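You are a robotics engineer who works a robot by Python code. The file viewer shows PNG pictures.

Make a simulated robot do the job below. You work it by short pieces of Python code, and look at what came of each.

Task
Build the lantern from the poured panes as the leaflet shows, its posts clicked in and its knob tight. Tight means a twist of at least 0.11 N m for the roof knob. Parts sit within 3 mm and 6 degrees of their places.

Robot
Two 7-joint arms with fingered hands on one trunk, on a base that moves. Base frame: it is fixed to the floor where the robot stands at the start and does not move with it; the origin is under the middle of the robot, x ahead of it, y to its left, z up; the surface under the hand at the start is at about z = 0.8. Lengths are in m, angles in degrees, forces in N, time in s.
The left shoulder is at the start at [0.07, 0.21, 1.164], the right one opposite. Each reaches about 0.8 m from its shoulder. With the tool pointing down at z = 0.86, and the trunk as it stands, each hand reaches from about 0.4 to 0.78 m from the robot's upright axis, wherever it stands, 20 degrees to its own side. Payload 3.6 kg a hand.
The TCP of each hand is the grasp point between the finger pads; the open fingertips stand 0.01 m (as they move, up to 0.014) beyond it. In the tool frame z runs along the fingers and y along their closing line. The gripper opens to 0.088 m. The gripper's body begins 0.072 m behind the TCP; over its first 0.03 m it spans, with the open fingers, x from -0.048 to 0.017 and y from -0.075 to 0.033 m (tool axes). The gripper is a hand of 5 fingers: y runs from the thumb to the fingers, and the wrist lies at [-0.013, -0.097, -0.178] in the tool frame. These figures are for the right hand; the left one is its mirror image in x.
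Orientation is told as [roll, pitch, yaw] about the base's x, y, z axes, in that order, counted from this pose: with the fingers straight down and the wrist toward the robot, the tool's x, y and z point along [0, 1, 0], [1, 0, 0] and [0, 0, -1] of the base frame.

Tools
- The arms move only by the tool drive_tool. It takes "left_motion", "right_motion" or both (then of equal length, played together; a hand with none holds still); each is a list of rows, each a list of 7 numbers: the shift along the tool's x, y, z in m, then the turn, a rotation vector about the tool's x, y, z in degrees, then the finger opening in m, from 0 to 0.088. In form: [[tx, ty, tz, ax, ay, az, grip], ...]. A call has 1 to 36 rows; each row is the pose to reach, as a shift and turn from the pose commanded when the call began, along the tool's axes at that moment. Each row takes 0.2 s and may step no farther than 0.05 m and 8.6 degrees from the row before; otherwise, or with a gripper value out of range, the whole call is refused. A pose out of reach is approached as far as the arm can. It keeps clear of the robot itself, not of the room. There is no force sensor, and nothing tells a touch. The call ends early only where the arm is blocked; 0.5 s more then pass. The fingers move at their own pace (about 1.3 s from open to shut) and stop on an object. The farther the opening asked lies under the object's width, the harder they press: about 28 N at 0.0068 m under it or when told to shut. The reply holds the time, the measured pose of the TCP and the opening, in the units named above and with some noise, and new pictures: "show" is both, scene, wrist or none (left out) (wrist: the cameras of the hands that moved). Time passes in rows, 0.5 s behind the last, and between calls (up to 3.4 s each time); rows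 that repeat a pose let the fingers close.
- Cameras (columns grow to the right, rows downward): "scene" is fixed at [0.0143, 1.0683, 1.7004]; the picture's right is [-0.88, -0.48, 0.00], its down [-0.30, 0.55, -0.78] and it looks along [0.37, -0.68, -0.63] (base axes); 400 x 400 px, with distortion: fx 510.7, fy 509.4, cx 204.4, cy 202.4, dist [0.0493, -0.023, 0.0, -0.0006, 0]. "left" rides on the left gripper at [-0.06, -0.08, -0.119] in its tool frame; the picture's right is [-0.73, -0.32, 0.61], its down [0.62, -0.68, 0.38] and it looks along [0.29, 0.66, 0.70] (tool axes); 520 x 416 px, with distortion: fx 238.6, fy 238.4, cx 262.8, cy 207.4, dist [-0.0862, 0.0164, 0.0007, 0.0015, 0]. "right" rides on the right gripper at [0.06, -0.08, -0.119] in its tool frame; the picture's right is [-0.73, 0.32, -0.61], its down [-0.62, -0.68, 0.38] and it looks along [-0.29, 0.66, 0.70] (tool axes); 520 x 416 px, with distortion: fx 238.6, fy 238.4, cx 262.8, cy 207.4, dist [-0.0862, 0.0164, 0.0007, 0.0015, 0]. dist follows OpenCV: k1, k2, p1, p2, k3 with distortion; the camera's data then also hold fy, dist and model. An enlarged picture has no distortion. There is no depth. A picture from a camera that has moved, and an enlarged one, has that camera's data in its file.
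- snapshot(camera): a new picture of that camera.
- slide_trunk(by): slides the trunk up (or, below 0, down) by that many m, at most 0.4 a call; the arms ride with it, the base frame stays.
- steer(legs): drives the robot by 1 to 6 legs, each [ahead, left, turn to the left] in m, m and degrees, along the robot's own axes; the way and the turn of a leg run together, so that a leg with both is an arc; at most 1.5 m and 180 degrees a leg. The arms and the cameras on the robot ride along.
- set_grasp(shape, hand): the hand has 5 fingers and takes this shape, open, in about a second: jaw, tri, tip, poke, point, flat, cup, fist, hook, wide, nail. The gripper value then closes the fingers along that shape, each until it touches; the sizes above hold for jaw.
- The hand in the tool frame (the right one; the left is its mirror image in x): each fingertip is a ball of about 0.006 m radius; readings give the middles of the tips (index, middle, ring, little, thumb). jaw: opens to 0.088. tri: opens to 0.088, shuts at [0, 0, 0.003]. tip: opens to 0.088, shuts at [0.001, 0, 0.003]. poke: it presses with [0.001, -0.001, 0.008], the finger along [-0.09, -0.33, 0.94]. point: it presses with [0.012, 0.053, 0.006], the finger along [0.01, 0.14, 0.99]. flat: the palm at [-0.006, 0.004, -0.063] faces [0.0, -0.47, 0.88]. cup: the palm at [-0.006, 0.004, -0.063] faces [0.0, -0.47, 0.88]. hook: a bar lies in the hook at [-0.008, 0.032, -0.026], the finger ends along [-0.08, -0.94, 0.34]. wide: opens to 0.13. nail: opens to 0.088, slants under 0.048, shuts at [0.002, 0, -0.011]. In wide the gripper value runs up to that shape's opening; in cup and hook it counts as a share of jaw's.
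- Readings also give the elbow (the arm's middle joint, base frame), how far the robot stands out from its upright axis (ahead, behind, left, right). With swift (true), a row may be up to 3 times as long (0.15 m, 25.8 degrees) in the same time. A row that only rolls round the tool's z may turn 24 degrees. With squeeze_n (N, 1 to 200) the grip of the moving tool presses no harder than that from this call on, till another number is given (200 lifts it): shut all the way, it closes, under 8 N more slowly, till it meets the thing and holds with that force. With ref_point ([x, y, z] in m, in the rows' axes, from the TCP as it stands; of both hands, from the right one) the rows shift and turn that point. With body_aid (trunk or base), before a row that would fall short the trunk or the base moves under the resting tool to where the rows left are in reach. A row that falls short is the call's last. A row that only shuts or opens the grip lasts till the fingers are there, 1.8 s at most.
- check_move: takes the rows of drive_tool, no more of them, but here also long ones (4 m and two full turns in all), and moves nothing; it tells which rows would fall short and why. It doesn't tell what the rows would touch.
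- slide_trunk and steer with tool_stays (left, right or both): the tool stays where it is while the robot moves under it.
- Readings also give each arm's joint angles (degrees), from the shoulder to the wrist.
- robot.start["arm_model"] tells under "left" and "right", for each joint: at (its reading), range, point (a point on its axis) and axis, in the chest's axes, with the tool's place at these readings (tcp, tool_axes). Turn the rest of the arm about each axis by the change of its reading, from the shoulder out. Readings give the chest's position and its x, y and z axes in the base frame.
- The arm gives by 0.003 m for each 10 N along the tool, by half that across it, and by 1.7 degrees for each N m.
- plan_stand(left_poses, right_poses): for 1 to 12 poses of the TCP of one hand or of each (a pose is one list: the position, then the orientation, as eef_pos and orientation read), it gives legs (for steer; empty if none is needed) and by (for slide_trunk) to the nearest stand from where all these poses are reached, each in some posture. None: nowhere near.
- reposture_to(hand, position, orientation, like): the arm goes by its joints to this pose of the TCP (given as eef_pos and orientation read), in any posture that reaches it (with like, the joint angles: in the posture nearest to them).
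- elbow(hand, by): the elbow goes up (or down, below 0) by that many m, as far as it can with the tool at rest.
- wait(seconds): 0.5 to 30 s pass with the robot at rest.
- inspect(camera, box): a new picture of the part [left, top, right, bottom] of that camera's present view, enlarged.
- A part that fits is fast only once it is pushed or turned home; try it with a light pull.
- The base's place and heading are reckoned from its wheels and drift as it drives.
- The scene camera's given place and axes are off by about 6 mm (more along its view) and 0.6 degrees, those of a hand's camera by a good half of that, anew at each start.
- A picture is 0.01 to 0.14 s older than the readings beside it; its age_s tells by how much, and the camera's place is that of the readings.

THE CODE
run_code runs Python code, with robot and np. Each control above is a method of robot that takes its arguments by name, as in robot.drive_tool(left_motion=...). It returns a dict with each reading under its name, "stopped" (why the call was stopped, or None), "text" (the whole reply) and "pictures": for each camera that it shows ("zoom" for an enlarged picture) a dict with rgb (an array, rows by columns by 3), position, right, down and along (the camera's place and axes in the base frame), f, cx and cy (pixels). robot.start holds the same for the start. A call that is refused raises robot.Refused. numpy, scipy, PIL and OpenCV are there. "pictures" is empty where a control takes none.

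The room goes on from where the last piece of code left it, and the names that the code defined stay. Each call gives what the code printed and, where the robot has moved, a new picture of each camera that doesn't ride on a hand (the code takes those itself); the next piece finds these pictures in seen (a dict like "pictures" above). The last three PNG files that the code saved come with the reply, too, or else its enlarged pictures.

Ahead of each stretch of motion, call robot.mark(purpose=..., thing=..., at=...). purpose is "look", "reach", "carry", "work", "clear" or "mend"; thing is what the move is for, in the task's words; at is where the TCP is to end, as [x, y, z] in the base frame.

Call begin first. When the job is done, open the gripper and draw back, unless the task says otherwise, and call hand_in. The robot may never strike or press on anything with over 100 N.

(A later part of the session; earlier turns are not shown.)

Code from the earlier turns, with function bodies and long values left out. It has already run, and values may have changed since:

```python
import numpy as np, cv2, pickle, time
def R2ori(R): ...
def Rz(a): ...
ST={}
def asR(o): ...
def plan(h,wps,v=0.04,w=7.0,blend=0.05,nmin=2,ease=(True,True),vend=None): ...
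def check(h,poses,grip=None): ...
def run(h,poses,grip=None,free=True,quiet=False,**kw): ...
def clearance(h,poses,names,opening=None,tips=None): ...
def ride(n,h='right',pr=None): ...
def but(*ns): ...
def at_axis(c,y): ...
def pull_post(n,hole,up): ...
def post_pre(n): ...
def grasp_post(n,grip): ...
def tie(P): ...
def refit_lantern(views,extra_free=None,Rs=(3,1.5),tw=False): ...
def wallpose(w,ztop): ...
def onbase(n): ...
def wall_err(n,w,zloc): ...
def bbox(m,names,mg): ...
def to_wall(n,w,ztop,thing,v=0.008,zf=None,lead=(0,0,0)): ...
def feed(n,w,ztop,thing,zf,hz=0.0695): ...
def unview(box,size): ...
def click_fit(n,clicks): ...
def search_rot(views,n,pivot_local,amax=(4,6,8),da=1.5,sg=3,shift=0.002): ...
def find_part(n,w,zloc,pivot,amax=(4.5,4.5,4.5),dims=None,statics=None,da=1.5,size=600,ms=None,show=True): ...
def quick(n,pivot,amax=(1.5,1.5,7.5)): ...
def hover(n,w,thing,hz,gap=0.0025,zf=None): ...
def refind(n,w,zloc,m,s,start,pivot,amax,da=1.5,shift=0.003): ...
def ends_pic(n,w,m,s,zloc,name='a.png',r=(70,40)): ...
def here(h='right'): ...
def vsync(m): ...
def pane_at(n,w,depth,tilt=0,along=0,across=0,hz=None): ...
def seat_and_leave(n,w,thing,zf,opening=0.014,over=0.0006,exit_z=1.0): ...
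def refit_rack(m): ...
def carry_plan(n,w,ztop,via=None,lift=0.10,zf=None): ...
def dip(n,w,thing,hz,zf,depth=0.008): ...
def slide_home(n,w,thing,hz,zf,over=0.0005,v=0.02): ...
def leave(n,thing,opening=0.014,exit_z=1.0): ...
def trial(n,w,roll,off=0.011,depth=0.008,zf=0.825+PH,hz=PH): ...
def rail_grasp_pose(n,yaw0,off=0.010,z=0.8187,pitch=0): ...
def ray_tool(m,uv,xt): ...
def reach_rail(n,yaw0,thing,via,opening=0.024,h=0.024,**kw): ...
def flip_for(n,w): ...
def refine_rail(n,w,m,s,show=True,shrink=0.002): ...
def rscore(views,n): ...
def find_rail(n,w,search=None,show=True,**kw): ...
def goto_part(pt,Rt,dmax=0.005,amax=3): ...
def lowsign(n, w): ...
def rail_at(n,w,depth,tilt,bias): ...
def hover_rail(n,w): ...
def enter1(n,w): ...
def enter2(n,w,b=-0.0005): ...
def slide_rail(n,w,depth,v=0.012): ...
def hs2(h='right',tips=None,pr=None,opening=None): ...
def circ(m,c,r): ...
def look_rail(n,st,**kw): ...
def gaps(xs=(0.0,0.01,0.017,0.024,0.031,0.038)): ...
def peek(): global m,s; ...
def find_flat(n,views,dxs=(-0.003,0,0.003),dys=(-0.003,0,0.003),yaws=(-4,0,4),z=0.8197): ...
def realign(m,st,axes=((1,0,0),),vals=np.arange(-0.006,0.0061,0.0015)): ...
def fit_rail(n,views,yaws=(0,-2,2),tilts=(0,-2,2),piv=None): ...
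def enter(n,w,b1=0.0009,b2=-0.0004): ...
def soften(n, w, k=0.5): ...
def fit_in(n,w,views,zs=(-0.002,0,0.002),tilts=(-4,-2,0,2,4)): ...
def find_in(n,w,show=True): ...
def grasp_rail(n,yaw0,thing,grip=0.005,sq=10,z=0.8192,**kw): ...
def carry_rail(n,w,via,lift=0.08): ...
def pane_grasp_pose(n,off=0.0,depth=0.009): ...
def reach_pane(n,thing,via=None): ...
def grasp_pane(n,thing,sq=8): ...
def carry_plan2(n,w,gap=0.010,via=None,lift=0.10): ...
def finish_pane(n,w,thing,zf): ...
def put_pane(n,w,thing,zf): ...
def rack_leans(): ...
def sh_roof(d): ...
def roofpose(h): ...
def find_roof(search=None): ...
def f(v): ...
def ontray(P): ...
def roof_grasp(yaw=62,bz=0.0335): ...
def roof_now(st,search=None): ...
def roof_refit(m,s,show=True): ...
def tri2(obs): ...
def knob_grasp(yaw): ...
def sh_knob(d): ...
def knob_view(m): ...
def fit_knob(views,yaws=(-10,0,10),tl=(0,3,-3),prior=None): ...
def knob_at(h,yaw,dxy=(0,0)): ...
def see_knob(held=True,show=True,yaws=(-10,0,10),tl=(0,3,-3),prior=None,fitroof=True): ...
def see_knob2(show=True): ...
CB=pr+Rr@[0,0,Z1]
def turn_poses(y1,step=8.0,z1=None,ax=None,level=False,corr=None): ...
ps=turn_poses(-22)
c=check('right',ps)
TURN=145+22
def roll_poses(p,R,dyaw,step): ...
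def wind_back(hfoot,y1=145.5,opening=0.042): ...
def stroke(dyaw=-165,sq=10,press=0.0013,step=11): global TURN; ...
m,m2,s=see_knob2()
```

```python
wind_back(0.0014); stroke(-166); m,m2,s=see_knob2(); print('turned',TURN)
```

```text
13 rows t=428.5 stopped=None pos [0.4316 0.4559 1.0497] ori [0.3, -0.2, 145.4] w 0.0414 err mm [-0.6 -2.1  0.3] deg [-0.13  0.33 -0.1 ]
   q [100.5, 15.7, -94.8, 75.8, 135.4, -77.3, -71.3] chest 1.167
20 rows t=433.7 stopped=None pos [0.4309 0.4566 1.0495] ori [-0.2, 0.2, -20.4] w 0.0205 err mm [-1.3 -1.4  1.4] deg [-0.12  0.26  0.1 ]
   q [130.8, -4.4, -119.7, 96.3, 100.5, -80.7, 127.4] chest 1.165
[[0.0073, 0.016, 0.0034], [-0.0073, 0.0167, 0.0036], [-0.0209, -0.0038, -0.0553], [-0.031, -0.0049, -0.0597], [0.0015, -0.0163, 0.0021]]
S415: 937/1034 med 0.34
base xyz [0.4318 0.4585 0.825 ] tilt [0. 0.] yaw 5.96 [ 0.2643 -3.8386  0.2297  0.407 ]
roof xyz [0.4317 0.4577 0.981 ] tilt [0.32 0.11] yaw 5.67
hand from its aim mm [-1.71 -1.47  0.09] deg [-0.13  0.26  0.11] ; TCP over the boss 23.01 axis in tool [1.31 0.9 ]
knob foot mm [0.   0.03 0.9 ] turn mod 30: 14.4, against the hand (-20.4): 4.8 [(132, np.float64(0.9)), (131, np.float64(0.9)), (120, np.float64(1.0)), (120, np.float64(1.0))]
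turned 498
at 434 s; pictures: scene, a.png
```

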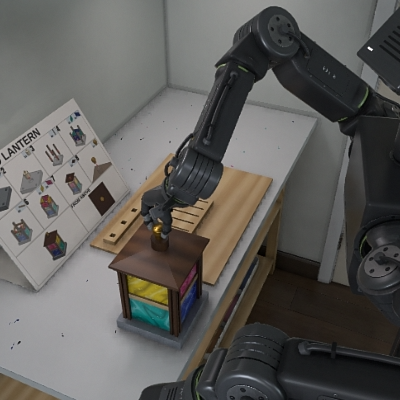

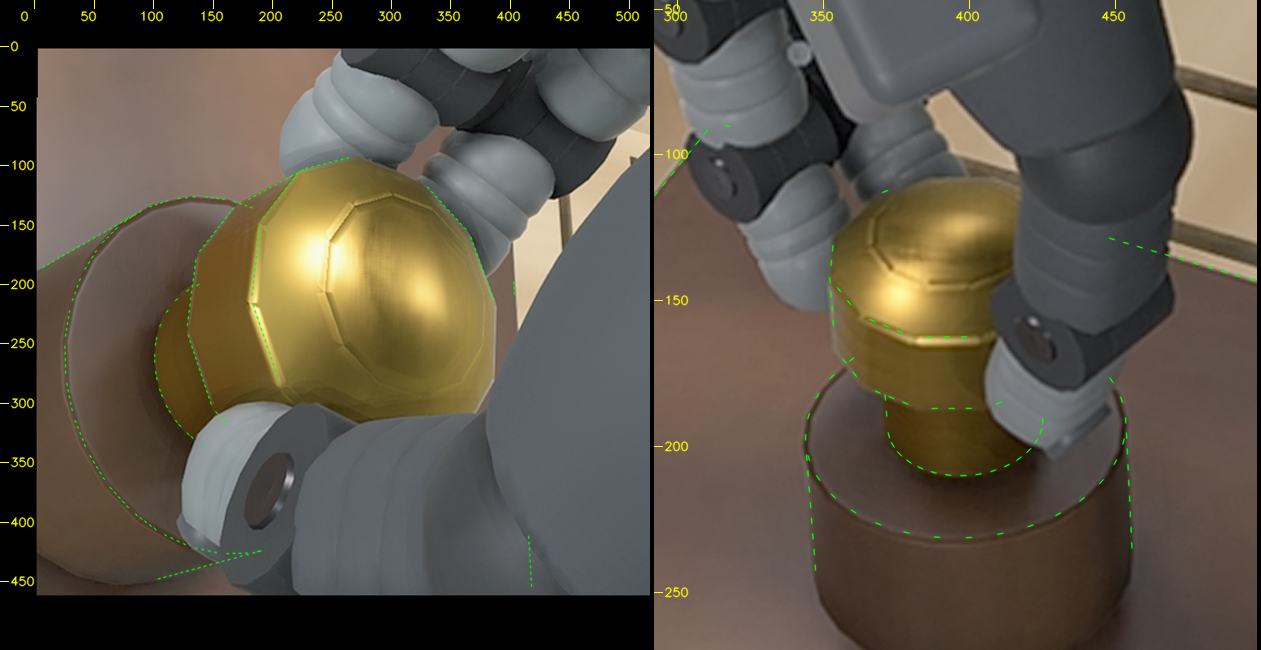

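```python
wind_back(0.0009); stroke(-166); m,m2,s=see_knob2(); print('turned',TURN)
```

```text
13 rows t=437.8 stopped=None pos [0.4321 0.4561 1.049 ] ori [0.6, -0.3, 145.9] w 0.0413 err mm [-0.1 -1.9  0.1] deg [-0.33  0.59  0.4 ]
   q [100.6, 15.4, -95.0, 75.3, 135.7, -77.7, -71.8] chest 1.166
20 rows t=443.0 stopped=None pos [0.4316 0.4565 1.0492] ori [-0.4, 0.0, -20.5] w 0.0204 err mm [-0.6 -1.5  1.6] deg [-0.37  0.14 -0.  ]
   q [130.6, -4.5, -119.8, 96.1, 100.5, -81.0, 127.4] chest 1.166
[[0.0082, 0.0164, 0.0025], [-0.0081, 0.016, 0.0047], [-0.0207, -0.0038, -0.0544], [-0.0304, -0.004, -0.0597], [0.0004, -0.0176, 0.0019]]
S418: 940/1034 med 0.34
base xyz [0.4318 0.4584 0.825 ] tilt [0. 0.] yaw 5.97 [ 0.2643 -3.8386  0.2297  0.407 ]
roof xyz [0.4315 0.4577 0.981 ] tilt [0.31 0.11] yaw 5.66
hand from its aim mm [-1.53 -1.79  0.28] deg [-0.37  0.29 -0.06] ; TCP over the boss 22.71 axis in tool [1.48 0.34]
knob foot mm [-0.06  0.01  0.54] turn mod 30: 28.9, against the hand (-20.6): -10.6 [(134, np.float64(0.5)), (131, np.float64(0.6)), (128, np.float64(0.2)), (113, np.float64(0.5))]
turned 664
at 443 s; pictures: scene, a.png
```

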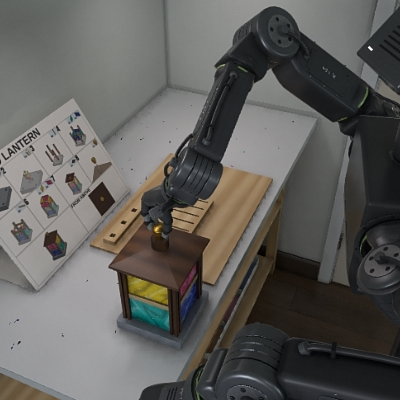

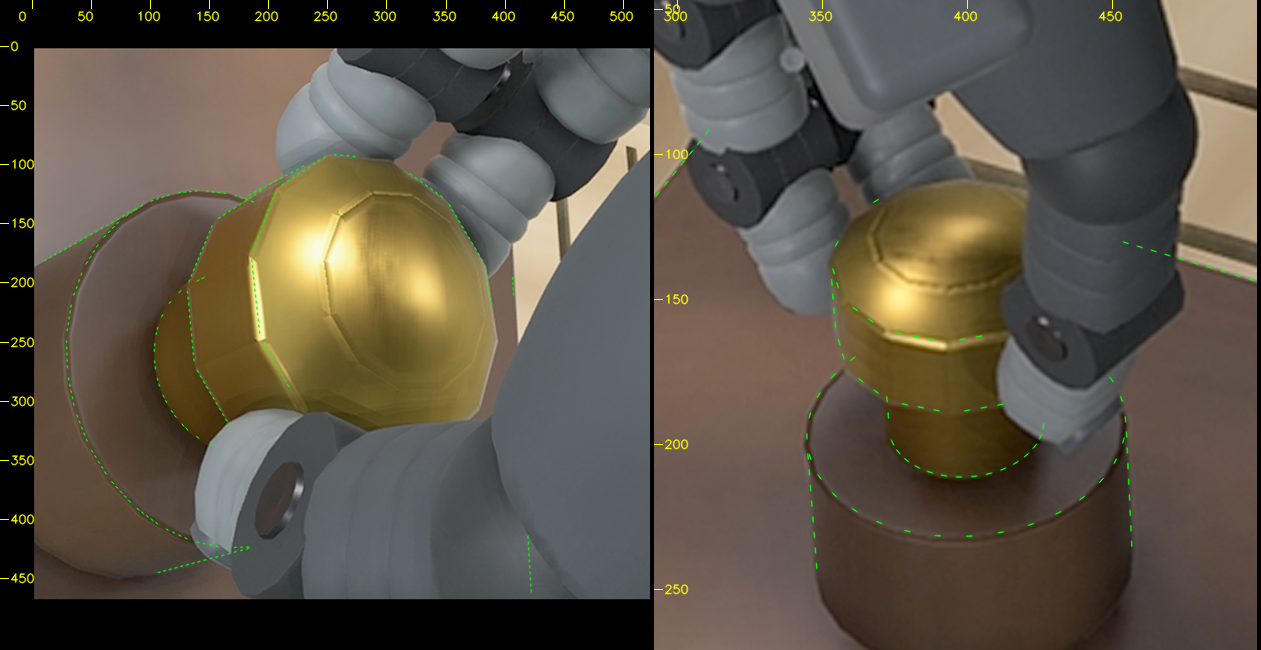

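```python
def more(dyaw,step=9,sq=None):
    global TURN
    p0,Rh=here(); ps=roll_poses(p0,Rh,dyaw,step); c=check('right',ps); assert c.startswith('every'),c
    run('right',ps,0.010,free=False,**({'squeeze_n':sq} if sq else {})); print(ST['right_fingertips']); TURN-=dyaw
wind_back(0.0005); stroke(-70); m,m2,s=see_knob2(); print('turned',TURN,'expected turn mod 30',(28.9-70)%30)
```

```text
13 rows t=447.1 stopped=None pos [0.4329 0.4566 1.05  ] ori [0.3, -0.3, 145.5] w 0.0418 err mm [ 0.7 -1.4  1.5] deg [-0.08  0.42  0.  ]
   q [100.3, 15.6, -93.9, 75.5, 134.9, -78.0, -70.9] chest 1.163
11 rows t=450.4 stopped=None pos [0.4328 0.4569 1.0484] ori [0.3, -0.1, 75.7] w 0.0178 err mm [ 0.6 -1.1  1.2] deg [0.17 0.27 0.2 ]
   q [127.7, 20.4, -122.9, 107.7, 106.3, -29.7, 23.0] chest 1.164
[[0.0084, 0.0146, 0.0039], [-0.0082, 0.0153, 0.0038], [-0.0206, -0.0048, -0.0548], [-0.0313, -0.0054, -0.0589], [0.0003, -0.0176, 0.0025]]
S421: 941/1034 med 0.33
base xyz [0.4318 0.4584 0.825 ] tilt [0. 0.] yaw 5.96 [ 0.2643 -3.8386  0.2297  0.407 ]
roof xyz [0.4315 0.4577 0.981 ] tilt [0.31 0.14] yaw 5.62
hand from its aim mm [ 0.69 -0.91  0.79] deg [0.31 0.02 0.19] ; TCP over the boss 22.82 axis in tool [1.42 0.02]
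knob foot mm [-0.06  0.21  0.5 ] turn mod 30: 24.9, against the hand (75.7): 9.2 [(134, np.float64(0.5)), (133, np.float64(0.5)), (114, np.float64(0.5)), (103, np.float64(0.5))]
turned 734 expected turn mod 30 18.9
at 450 s; pictures: scene, a.png
```

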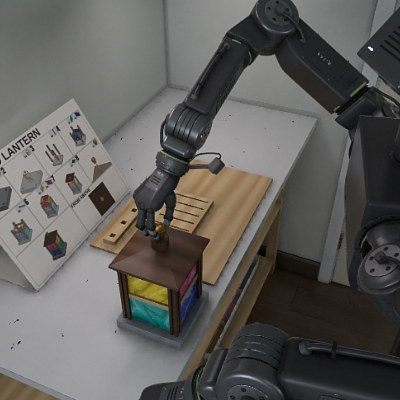

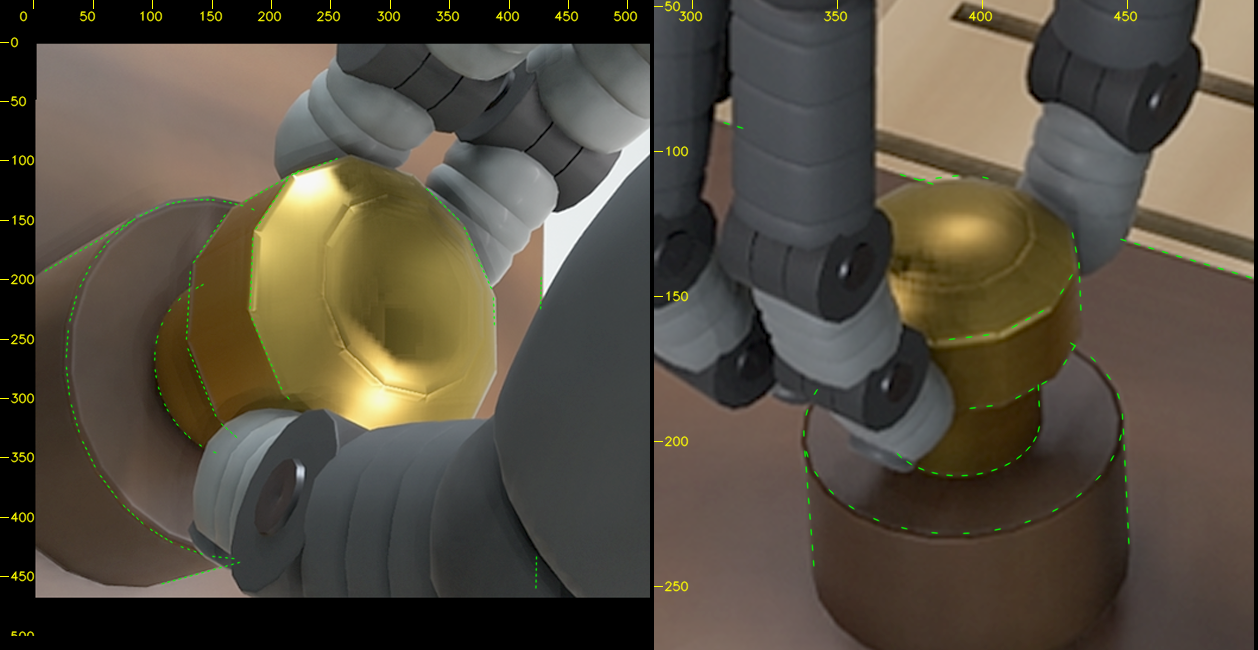

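```python
more(-45); m,m2,s=see_knob2(); print('turned',TURN,'if free',(24.9-45)%30)
```

```text
7 rows t=452.1 stopped=None pos [0.4326 0.457  1.0482] ori [0.0, 0.2, 30.8] w 0.0183 err mm [ 0.4 -1.   1. ] deg [-0.1   0.17  0.3 ]
   q [130.2, 11.7, -119.5, 111.9, 80.6, -54.6, 92.0] chest 1.165
[[0.0069, 0.0157, 0.0044], [-0.0082, 0.0153, 0.0038], [-0.0206, -0.0048, -0.0548], [-0.0313, -0.0054, -0.0589], [-0.0006, -0.0182, 0.0022]]
S424: 931/1034 med 0.34
base xyz [0.4318 0.4584 0.825 ] tilt [0. 0.] yaw 5.96 [ 0.2643 -3.8386  0.2297  0.407 ]
roof xyz [0.4314 0.4577 0.981 ] tilt [0.31 0.12] yaw 5.64
hand from its aim mm [-0.19 -1.25  0.28] deg [-0.26  0.1   0.17] ; TCP over the boss 22.32 axis in tool [ 0.91 -0.13]
knob foot mm [-0.03  0.32  0.39] turn mod 30: 10.2, against the hand (30.7): 9.5 [(159, np.float64(0.4)), (137, np.float64(-0.0)), (136, np.float64(0.1)), (131, np.float64(-0.1))]
turned 779 if free 9.899999999999999
at 452 s; pictures: scene, a.png
```

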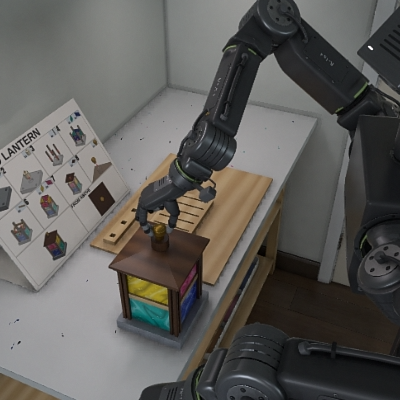

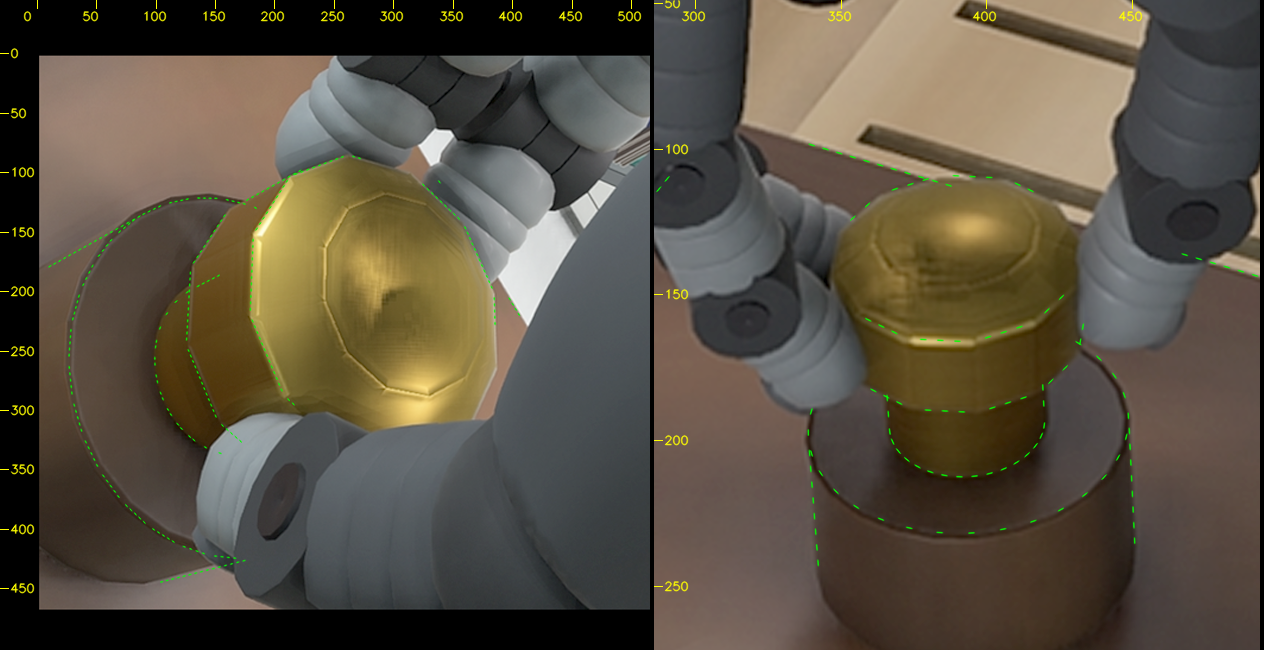

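```python
more(-50); m,m2,s=see_knob2(); print('turned',TURN,'if free',(10.2-50)%30)
```

```text
8 rows t=454.2 stopped=None pos [0.4328 0.4567 1.0482] ori [-0.1, 0.0, -19.3] w 0.0183 err mm [ 0.6 -1.3  1. ] deg [-0.09  0.03  0.2 ]
   q [130.2, -3.9, -119.4, 96.9, 99.1, -80.7, 127.4] chest 1.165
[[0.0069, 0.0157, 0.0044], [-0.0082, 0.0153, 0.0038], [-0.0206, -0.0048, -0.0548], [-0.0313, -0.0054, -0.0589], [0.0002, -0.018, 0.0025]]
S427: 942/1033 med 0.36
base xyz [0.4319 0.4585 0.825 ] tilt [0. 0.] yaw 5.97 [ 0.2643 -3.8386  0.2297  0.407 ]
roof xyz [0.4313 0.4577 0.981 ] tilt [0.31 0.1 ] yaw 5.68
hand from its aim mm [-1.31 -1.93  0.33] deg [-0.01  0.01  0.1 ] ; TCP over the boss 22.38 axis in tool [ 1.48 -0.09]
knob foot mm [-0.03  0.02  0.08] turn mod 30: 20.6, against the hand (-19.4): 10.0 [(143, np.float64(0.1)), (139, np.float64(0.1)), (126, np.float64(0.0)), (122, np.float64(0.0))]
turned 829 if free 20.200000000000003
at 454 s; pictures: scene, a.png
```

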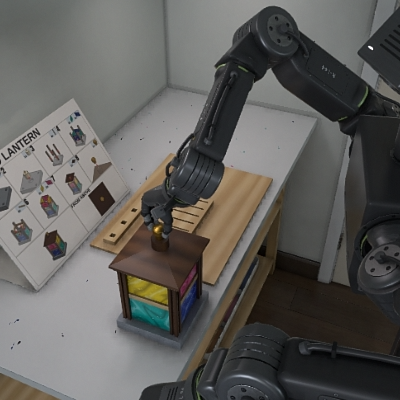

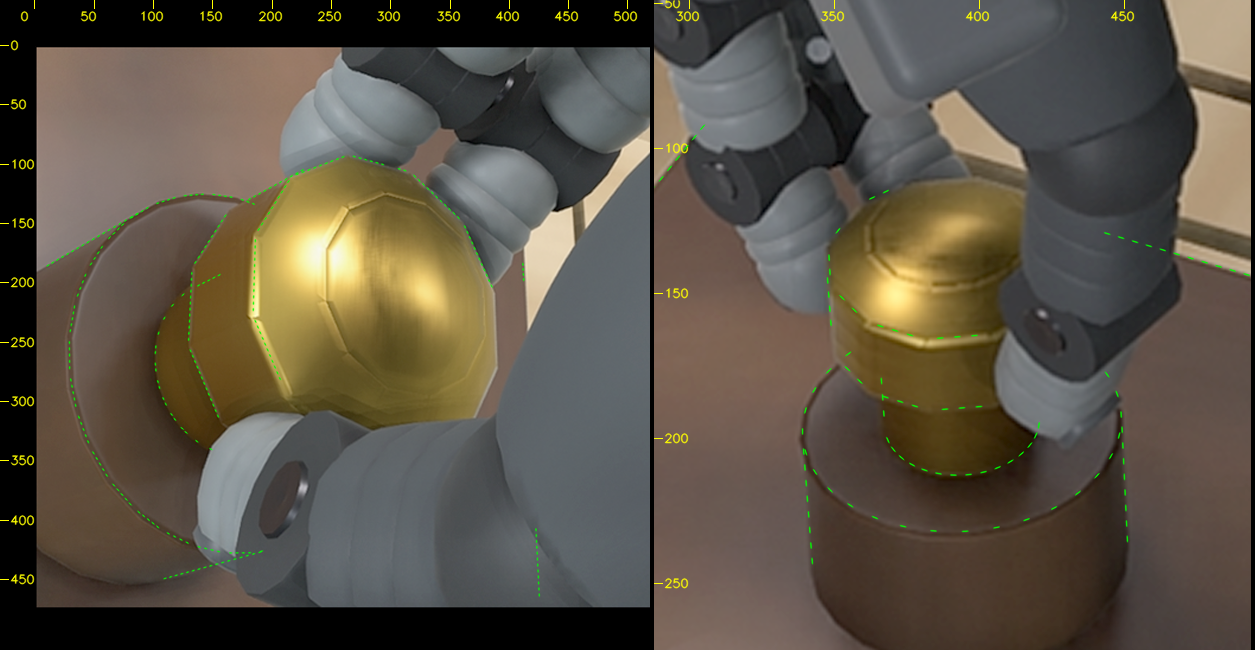

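```python
wind_back(0.0,y1=125.6); stroke(-45); m,m2,s=see_knob2(); print('turned',TURN,'if free',(20.6-45)%30)
```

```text
12 rows t=458.1 stopped=None pos [0.4321 0.456  1.0478] ori [0.4, -0.1, 125.8] w 0.0418 err mm [-0.1 -2.  -0.2] deg [-0.15  0.38  0.2 ]
   q [98.9, 21.9, -91.2, 86.5, 124.9, -66.2, -47.9] chest 1.166
9 rows t=461.0 stopped=None pos [0.4315 0.4555 1.0481] ori [0.2, 0.2, 80.7] w 0.0202 err mm [-0.7 -2.5  1.4] deg [-0.16  0.23  0.1 ]
   q [116.3, 25.3, -110.1, 106.1, 100.7, -40.4, 17.2] chest 1.167
[[0.0079, 0.0157, 0.0052], [-0.0079, 0.0153, 0.0025], [-0.0205, -0.0035, -0.0546], [-0.031, -0.0049, -0.059], [0.0009, -0.0165, 0.0019]]
S430: 944/1032 med 0.35
base xyz [0.4319 0.4585 0.825 ] tilt [0. 0.] yaw 5.97 [ 0.2643 -3.8386  0.2297  0.407 ]
roof xyz [0.4314 0.4577 0.981 ] tilt [0.31 0.14] yaw 5.64
hand from its aim mm [-0.37 -0.91  0.21] deg [-0.07  0.01  0.12] ; TCP over the boss 21.76 axis in tool [0.41 0.36]
knob foot mm [-0.2   0.05 -0.09] turn mod 30: 4.7, against the hand (80.7): 13.9 [(103, np.float64(-0.1)), (101, np.float64(-0.1)), (97, np.float64(-0.2)), (91, np.float64(-0.5))]
turned 874 if free 5.600000000000001
at 461 s; pictures: scene, a.png
```

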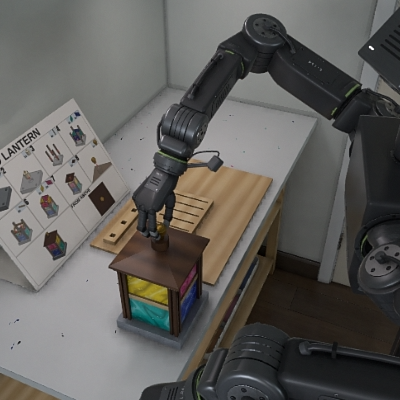

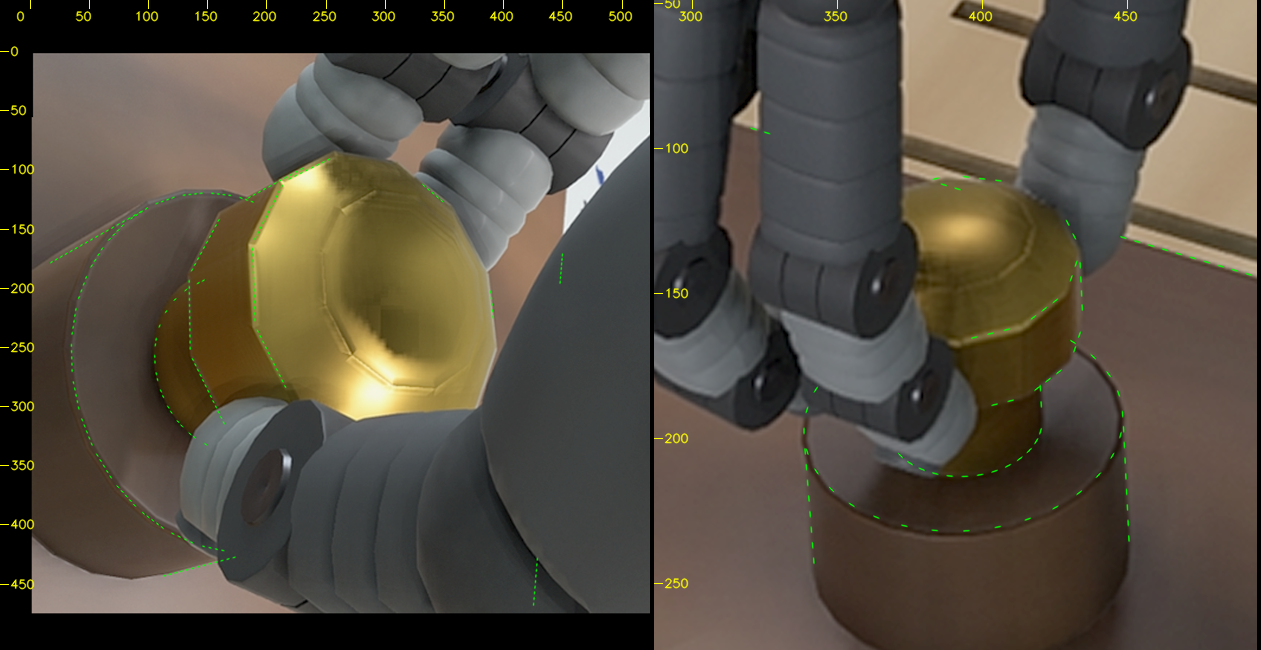

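```python
more(-45,step=7); m,m2,s=see_knob2(); print('turned',TURN,'if free',(4.7-45)%30)
```

```text
9 rows t=463.6 stopped=None pos [0.432  0.4556 1.0484] ori [-0.2, 0.1, 35.7] w 0.0199 err mm [-0.2 -2.4  1.7] deg [-0.22 -0.04  0.1 ]
   q [127.9, 14.3, -117.6, 112.2, 79.1, -54.0, 86.3] chest 1.165
[[0.0079, 0.0157, 0.0052], [-0.0079, 0.0153, 0.0025], [-0.0205, -0.0035, -0.0546], [-0.031, -0.0049, -0.059], [0.0002, -0.0174, 0.0018]]
S433: 946/1033 med 0.35
base xyz [0.4319 0.4584 0.825 ] tilt [0. 0.] yaw 5.96 [ 0.2643 -3.8386  0.2297  0.407 ]
roof xyz [0.4318 0.4576 0.981 ] tilt [0.31 0.13] yaw 5.64
hand from its aim mm [ 0.02 -1.29  0.28] deg [-0.42 -0.   -0.  ] ; TCP over the boss 21.83 axis in tool [0.81 0.17]
knob foot mm [ 0.    0.2  -0.21] turn mod 30: 21.4, against the hand (35.6): -14.2 [(124, np.float64(-0.2)), (123, np.float64(-0.2)), (109, np.float64(-0.3)), (109, np.float64(-0.2))]
turned 919 if free 19.700000000000003
at 464 s; pictures: scene, a.png
```

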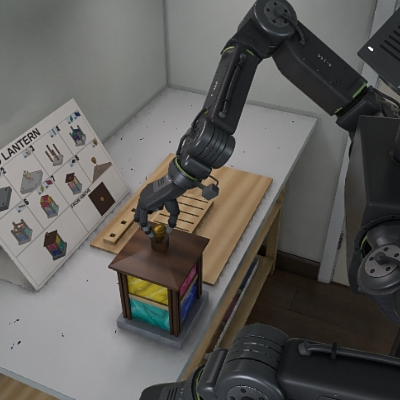

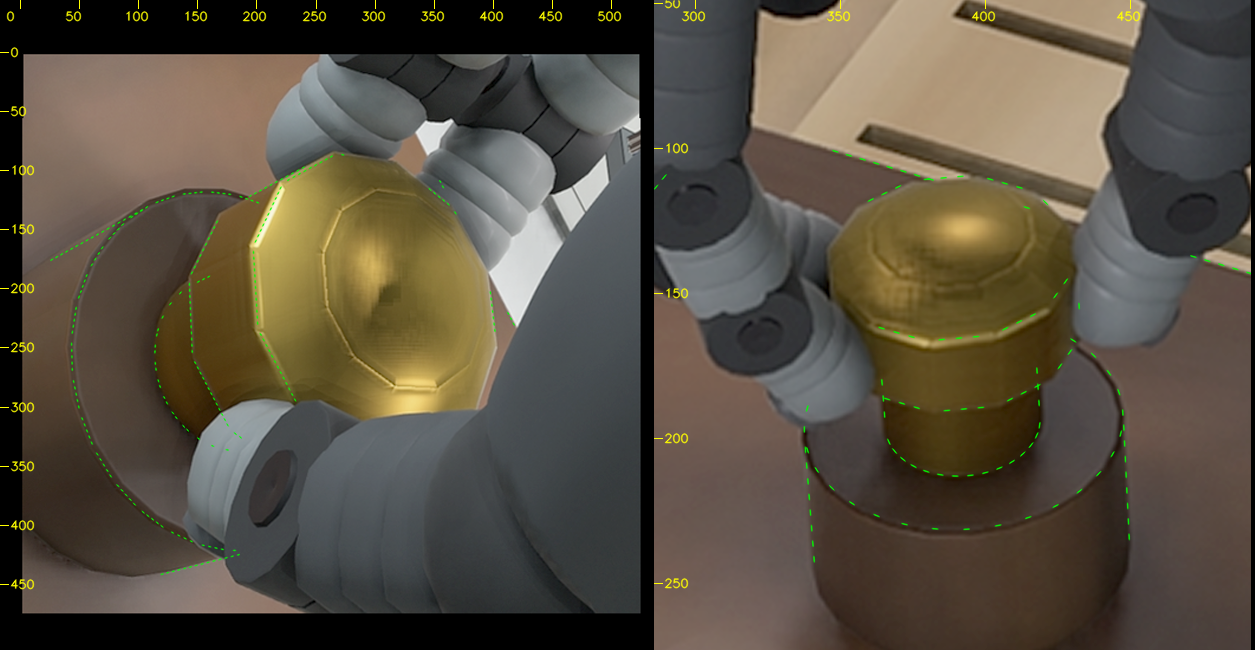

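```python
more(-45,step=7); m,m2,s=see_knob2(); print('turned',TURN,'if free',(21.4-45)%30)
```

```text
9 rows t=465.7 stopped=None pos [0.4318 0.4559 1.048 ] ori [-0.2, 0.3, -9.2] w 0.0201 err mm [-0.4 -2.1  1.3] deg [-0.15  0.33  0.2 ]
   q [131.2, -1.2, -119.4, 101.2, 95.0, -75.4, 121.3] chest 1.165
[[0.0079, 0.0157, 0.0052], [-0.0079, 0.0153, 0.0025], [-0.0205, -0.0035, -0.0546], [-0.031, -0.0049, -0.059], [0.0002, -0.0174, 0.0018]]
S436: 937/1034 med 0.34
base xyz [0.4318 0.4584 0.825 ] tilt [0. 0.] yaw 5.97 [ 0.2643 -3.8386  0.2297  0.407 ]
roof xyz [0.4316 0.4576 0.981 ] tilt [0.31 0.11] yaw 5.65
hand from its aim mm [-1.37 -1.37 -0.29] deg [-0.25  0.21  0.2 ] ; TCP over the boss 21.27 axis in tool [0.89 0.67]
knob foot mm [-0.02 -0.02 -0.53] turn mod 30: 7.2, against the hand (-9.2): -13.6 [(110, np.float64(-0.5)), (106, np.float64(-0.5)), (98, np.float64(-0.6)), (98, np.float64(-0.9))]
turned 964 if free 6.399999999999999
at 466 s; pictures: scene, a.png
```

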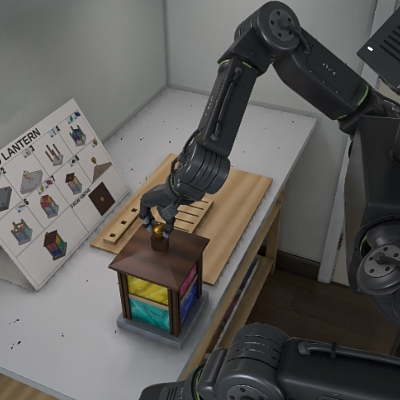

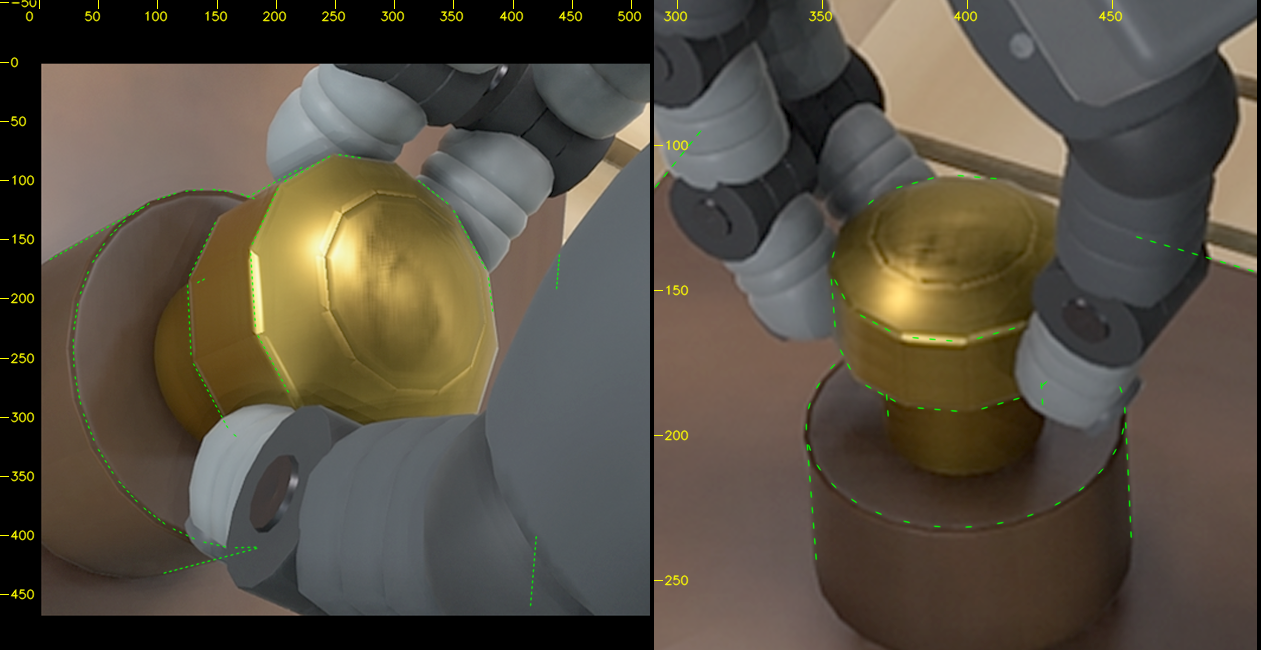

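```python
wind_back(-0.0005,y1=142.2); stroke(-75); m,m2,s=see_knob2(); print('turned',TURN,'if free',(7.2-75)%30)
```

```text
12 rows t=469.6 stopped=None pos [0.4309 0.4562 1.0483] ori [0.4, -0.3, 142.5] w 0.0424 err mm [-1.3 -1.8  0.8] deg [-0.13  0.48  0.3 ]
   q [99.4, 16.8, -92.7, 77.5, 132.8, -76.1, -67.1] chest 1.164
11 rows t=472.9 stopped=None pos [0.4318 0.4565 1.0465] ori [0.3, 0.1, 67.3] w 0.0196 err mm [-0.4 -1.5  0.3] deg [0.02 0.32 0.1 ]
   q [129.3, 19.0, -123.7, 109.8, 96.1, -31.3, 41.3] chest 1.165
[[0.0078, 0.015, 0.0039], [-0.0064, 0.0151, 0.0028], [-0.0216, -0.0038, -0.0541], [-0.0307, -0.0047, -0.0593], [0.0013, -0.0189, 0.0023]]
S439: 937/1034 med 0.34
base xyz [0.4318 0.4584 0.825 ] tilt [0. 0.] yaw 5.96 [ 0.2643 -3.8386  0.2297  0.407 ]
roof xyz [0.4315 0.4576 0.981 ] tilt [0.31 0.13] yaw 5.62
hand from its aim mm [ 0.32 -1.26  0.4 ] deg [0.06 0.12 0.13] ; TCP over the boss 21.47 axis in tool [1.12 0.25]
knob foot mm [-0.17  0.07 -0.62] turn mod 30: 22.7, against the hand (67.3): -14.7 [(113, np.float64(-0.6)), (107, np.float64(-0.6)), (102, np.float64(-0.8)), (101, np.float64(-0.6))]
turned 1039 if free 22.200000000000003
at 473 s; pictures: scene, a.png
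```

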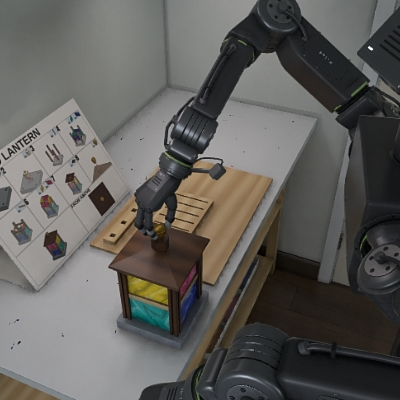

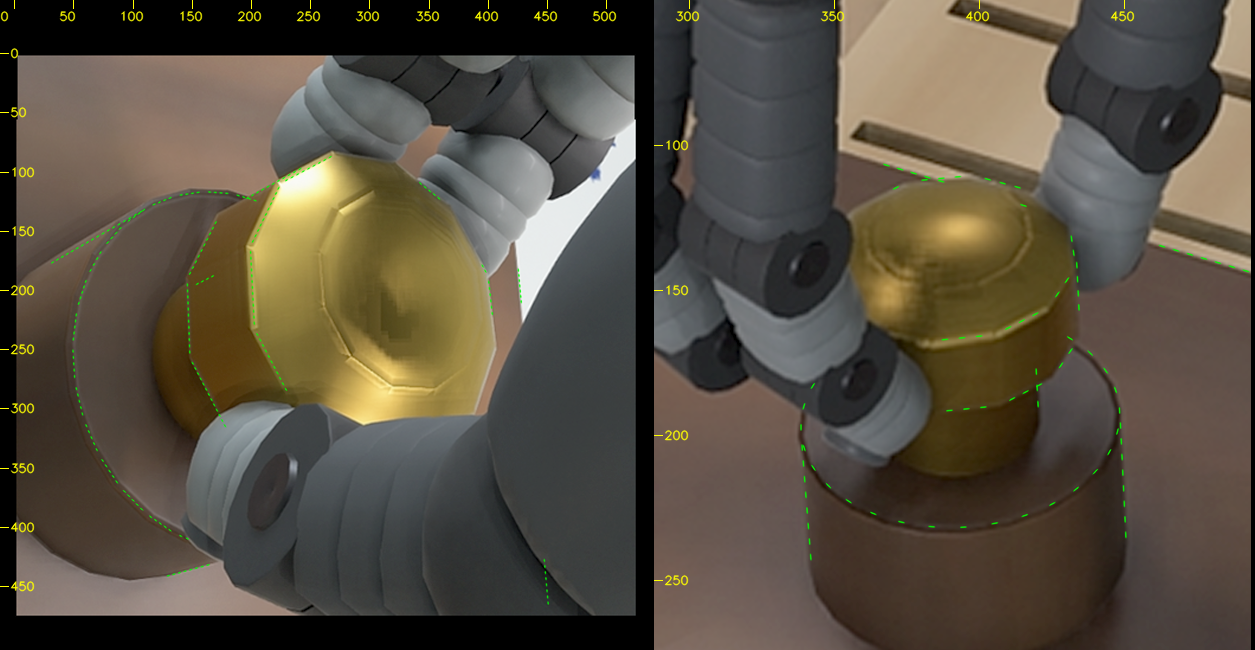

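```python
more(-45,step=7); m,m2,s=see_knob2(); print('turned',TURN,'if free',(22.7-45)%30)
```

```text
9 rows t=475.1 stopped=None pos [0.4314 0.4575 1.0461] ori [-0.1, 0.2, 22.3] w 0.0196 err mm [-0.8 -0.5 -0.1] deg [-0.17  0.15  0.1 ]
   q [128.2, 10.2, -117.1, 110.7, 80.6, -62.0, 99.1] chest 1.167
[[0.0078, 0.015, 0.0039], [-0.0075, 0.0154, 0.0024], [-0.0216, -0.0038, -0.0541], [-0.0307, -0.0047, -0.0593], [-0.0005, -0.0175, 0.0022]]
S442: 936/1034 med 0.34
base xyz [0.4318 0.4584 0.825 ] tilt [0. 0.] yaw 5.95 [ 0.2643 -3.8386  0.2297  0.407 ]
roof xyz [0.4314 0.4576 0.981 ] tilt [0.31 0.12] yaw 5.61
hand from its aim mm [-0.62 -1.32 -0.08] deg [-0.32  0.17  0.18] ; TCP over the boss 20.99 axis in tool [0.72 0.15]
knob foot mm [ 0.06  0.28 -0.87] turn mod 30: 16.5, against the hand (22.4): -5.9 [(114, np.float64(-0.9)), (101, np.float64(-0.7)), (100, np.float64(-0.8)), (99, np.float64(-0.7))]
turned 1084 if free 7.699999999999999
at 475 s; pictures: scene, a.png
```

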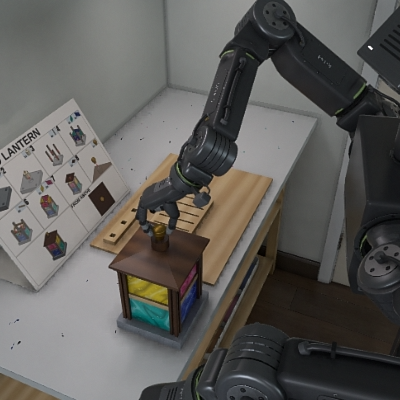

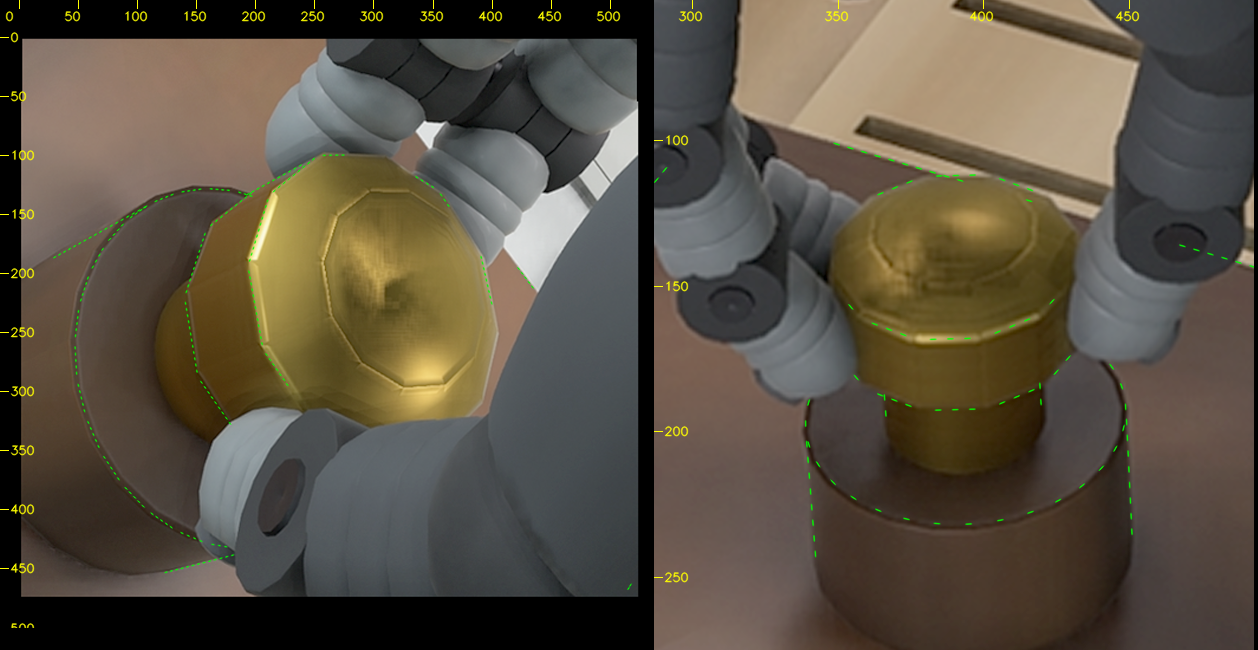

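```python
import inspect as _i
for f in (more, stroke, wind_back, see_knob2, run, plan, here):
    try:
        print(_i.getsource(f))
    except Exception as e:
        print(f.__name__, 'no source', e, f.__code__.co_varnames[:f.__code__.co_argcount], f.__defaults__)
print(here(), TURN, CB)
```

```text
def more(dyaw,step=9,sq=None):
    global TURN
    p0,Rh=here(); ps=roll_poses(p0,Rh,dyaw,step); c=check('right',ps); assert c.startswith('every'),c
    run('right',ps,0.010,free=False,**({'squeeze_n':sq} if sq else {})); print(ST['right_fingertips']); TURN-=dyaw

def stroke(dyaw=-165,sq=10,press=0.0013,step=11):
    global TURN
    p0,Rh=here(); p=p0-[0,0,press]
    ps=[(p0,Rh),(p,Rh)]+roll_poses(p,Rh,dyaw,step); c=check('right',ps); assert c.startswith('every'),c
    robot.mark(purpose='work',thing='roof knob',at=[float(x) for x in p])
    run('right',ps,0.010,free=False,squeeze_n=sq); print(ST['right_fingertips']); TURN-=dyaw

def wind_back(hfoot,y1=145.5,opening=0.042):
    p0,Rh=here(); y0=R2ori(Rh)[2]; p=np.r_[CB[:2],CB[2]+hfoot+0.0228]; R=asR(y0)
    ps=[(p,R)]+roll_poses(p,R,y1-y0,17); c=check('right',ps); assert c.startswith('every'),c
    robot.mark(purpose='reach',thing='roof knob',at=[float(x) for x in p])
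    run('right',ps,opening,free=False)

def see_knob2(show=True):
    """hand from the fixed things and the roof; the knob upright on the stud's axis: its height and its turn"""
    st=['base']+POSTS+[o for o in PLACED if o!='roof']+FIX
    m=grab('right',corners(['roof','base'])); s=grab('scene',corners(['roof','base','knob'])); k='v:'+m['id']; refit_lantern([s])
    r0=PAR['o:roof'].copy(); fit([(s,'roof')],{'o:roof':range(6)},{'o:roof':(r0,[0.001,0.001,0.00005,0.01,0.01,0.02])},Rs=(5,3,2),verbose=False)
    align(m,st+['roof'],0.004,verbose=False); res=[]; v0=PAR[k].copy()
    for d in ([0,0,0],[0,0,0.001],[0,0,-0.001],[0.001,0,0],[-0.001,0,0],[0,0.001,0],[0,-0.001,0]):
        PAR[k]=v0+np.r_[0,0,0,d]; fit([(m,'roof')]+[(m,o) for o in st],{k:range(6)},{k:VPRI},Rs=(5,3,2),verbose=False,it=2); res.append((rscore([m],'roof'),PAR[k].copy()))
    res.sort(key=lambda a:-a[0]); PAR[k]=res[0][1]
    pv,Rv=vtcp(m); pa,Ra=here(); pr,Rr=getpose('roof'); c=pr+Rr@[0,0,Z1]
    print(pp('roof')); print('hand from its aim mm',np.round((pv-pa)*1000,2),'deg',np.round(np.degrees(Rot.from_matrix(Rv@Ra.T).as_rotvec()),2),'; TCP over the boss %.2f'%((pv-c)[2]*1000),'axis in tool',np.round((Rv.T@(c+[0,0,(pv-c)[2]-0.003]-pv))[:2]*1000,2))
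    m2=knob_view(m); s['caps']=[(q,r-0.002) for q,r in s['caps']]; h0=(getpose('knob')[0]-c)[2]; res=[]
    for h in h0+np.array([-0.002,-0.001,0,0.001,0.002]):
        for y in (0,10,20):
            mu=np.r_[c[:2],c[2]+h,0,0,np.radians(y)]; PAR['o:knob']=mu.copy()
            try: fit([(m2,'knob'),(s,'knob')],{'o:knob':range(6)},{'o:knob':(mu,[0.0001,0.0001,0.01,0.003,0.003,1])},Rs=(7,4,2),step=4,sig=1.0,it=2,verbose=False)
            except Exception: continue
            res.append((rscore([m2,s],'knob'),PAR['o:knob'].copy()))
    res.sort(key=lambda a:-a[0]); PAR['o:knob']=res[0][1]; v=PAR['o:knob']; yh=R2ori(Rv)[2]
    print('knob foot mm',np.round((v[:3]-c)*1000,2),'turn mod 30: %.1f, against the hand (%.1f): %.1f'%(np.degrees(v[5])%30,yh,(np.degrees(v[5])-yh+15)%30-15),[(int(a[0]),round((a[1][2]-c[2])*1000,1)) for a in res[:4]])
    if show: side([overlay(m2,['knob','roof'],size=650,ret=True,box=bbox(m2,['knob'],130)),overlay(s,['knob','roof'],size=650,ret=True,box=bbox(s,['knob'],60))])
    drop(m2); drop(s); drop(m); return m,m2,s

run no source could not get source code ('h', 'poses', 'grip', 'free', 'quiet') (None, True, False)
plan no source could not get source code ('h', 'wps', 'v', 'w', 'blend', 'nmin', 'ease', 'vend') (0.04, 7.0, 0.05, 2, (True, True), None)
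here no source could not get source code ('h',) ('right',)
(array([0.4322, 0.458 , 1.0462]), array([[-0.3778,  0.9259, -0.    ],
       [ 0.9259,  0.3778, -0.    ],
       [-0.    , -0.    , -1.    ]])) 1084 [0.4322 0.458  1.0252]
at 475 s; pictures: none, as the robot has not moved
```

```python
p0,Rh=here()
robot.mark(purpose='work',thing='roof knob',at=[float(x) for x in p0])
print({k:ST[k] for k in ST if k.startswith('right') and 'joint' not in k})
more(-20,step=5,sq=18)
print({k:ST[k] for k in ST if k.startswith('right')})
m,m2,s=see_knob2()
```

```text
{'right_eef_pos': [0.4314, 0.4575, 1.0461], 'right_orientation': [-0.1, 0.2, 22.3], 'right_width': 0.0196, 'right_shape': 'tri', 'right_fingertips': [[0.0078, 0.015, 0.0039], [-0.0075, 0.0154, 0.0024], [-0.0216, -0.0038, -0.0541], [-0.0307, -0.0047, -0.0593], [-0.0005, -0.0175, 0.0022]], 'right_elbow': [0.373, 0.1401, 1.3467]}
6 rows t=476.6 stopped=None pos [0.4317 0.4579 1.0462] ori [-0.1, 0.2, 2.7] w 0.0177 err mm [-0.5 -0.1  0. ] deg [-0.11  0.2   0.5 ]
   q [128.4, 4.1, -116.7, 105.6, 87.2, -72.7, 113.9] chest 1.167
[[0.0084, 0.0131, 0.0019], [-0.0081, 0.0157, 0.0021], [-0.0216, -0.0038, -0.0541], [-0.0307, -0.0047, -0.0593], [-0.0021, -0.0167, 0.0019]]
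{'right_eef_pos': [0.4317, 0.4579, 1.0462], 'right_orientation': [-0.1, 0.2, 2.7], 'right_width': 0.0177, 'right_shape': 'tri', 'right_fingertips': [[0.0084, 0.0131, 0.0019], [-0.0081, 0.0157, 0.0021], [-0.0216, -0.0038, -0.0541], [-0.0307, -0.0047, -0.0593], [-0.0021, -0.0167, 0.0019]], 'right_joint angles': [128.4, 4.1, -116.7, 105.6, 87.2, -72.7, 113.9], 'right_elbow': [0.3648, 0.1711, 1.3498], "right joints allow a turn about the tool's z of": [40.0, -150.0]}
S445: 944/1033 med 0.34
base xyz [0.4318 0.4584 0.825 ] tilt [0. 0.] yaw 5.95 [ 0.2643 -3.8386  0.2297  0.407 ]
roof xyz [0.4314 0.4575 0.9809] tilt [0.32 0.12] yaw 5.58
hand from its aim mm [-0.9  -1.17  0.09] deg [-0.11  0.36  0.48] ; TCP over the boss 21.16 axis in tool [0.49 0.21]
knob foot mm [ 0.05  0.07 -0.56] turn mod 30: 27.9, against the hand (2.7): -4.8 [(127, np.float64(-0.6)), (127, np.float64(-0.6)), (120, np.float64(-0.7)), (114, np.float64(-0.8))]
at 477 s; pictures: scene, a.png
```

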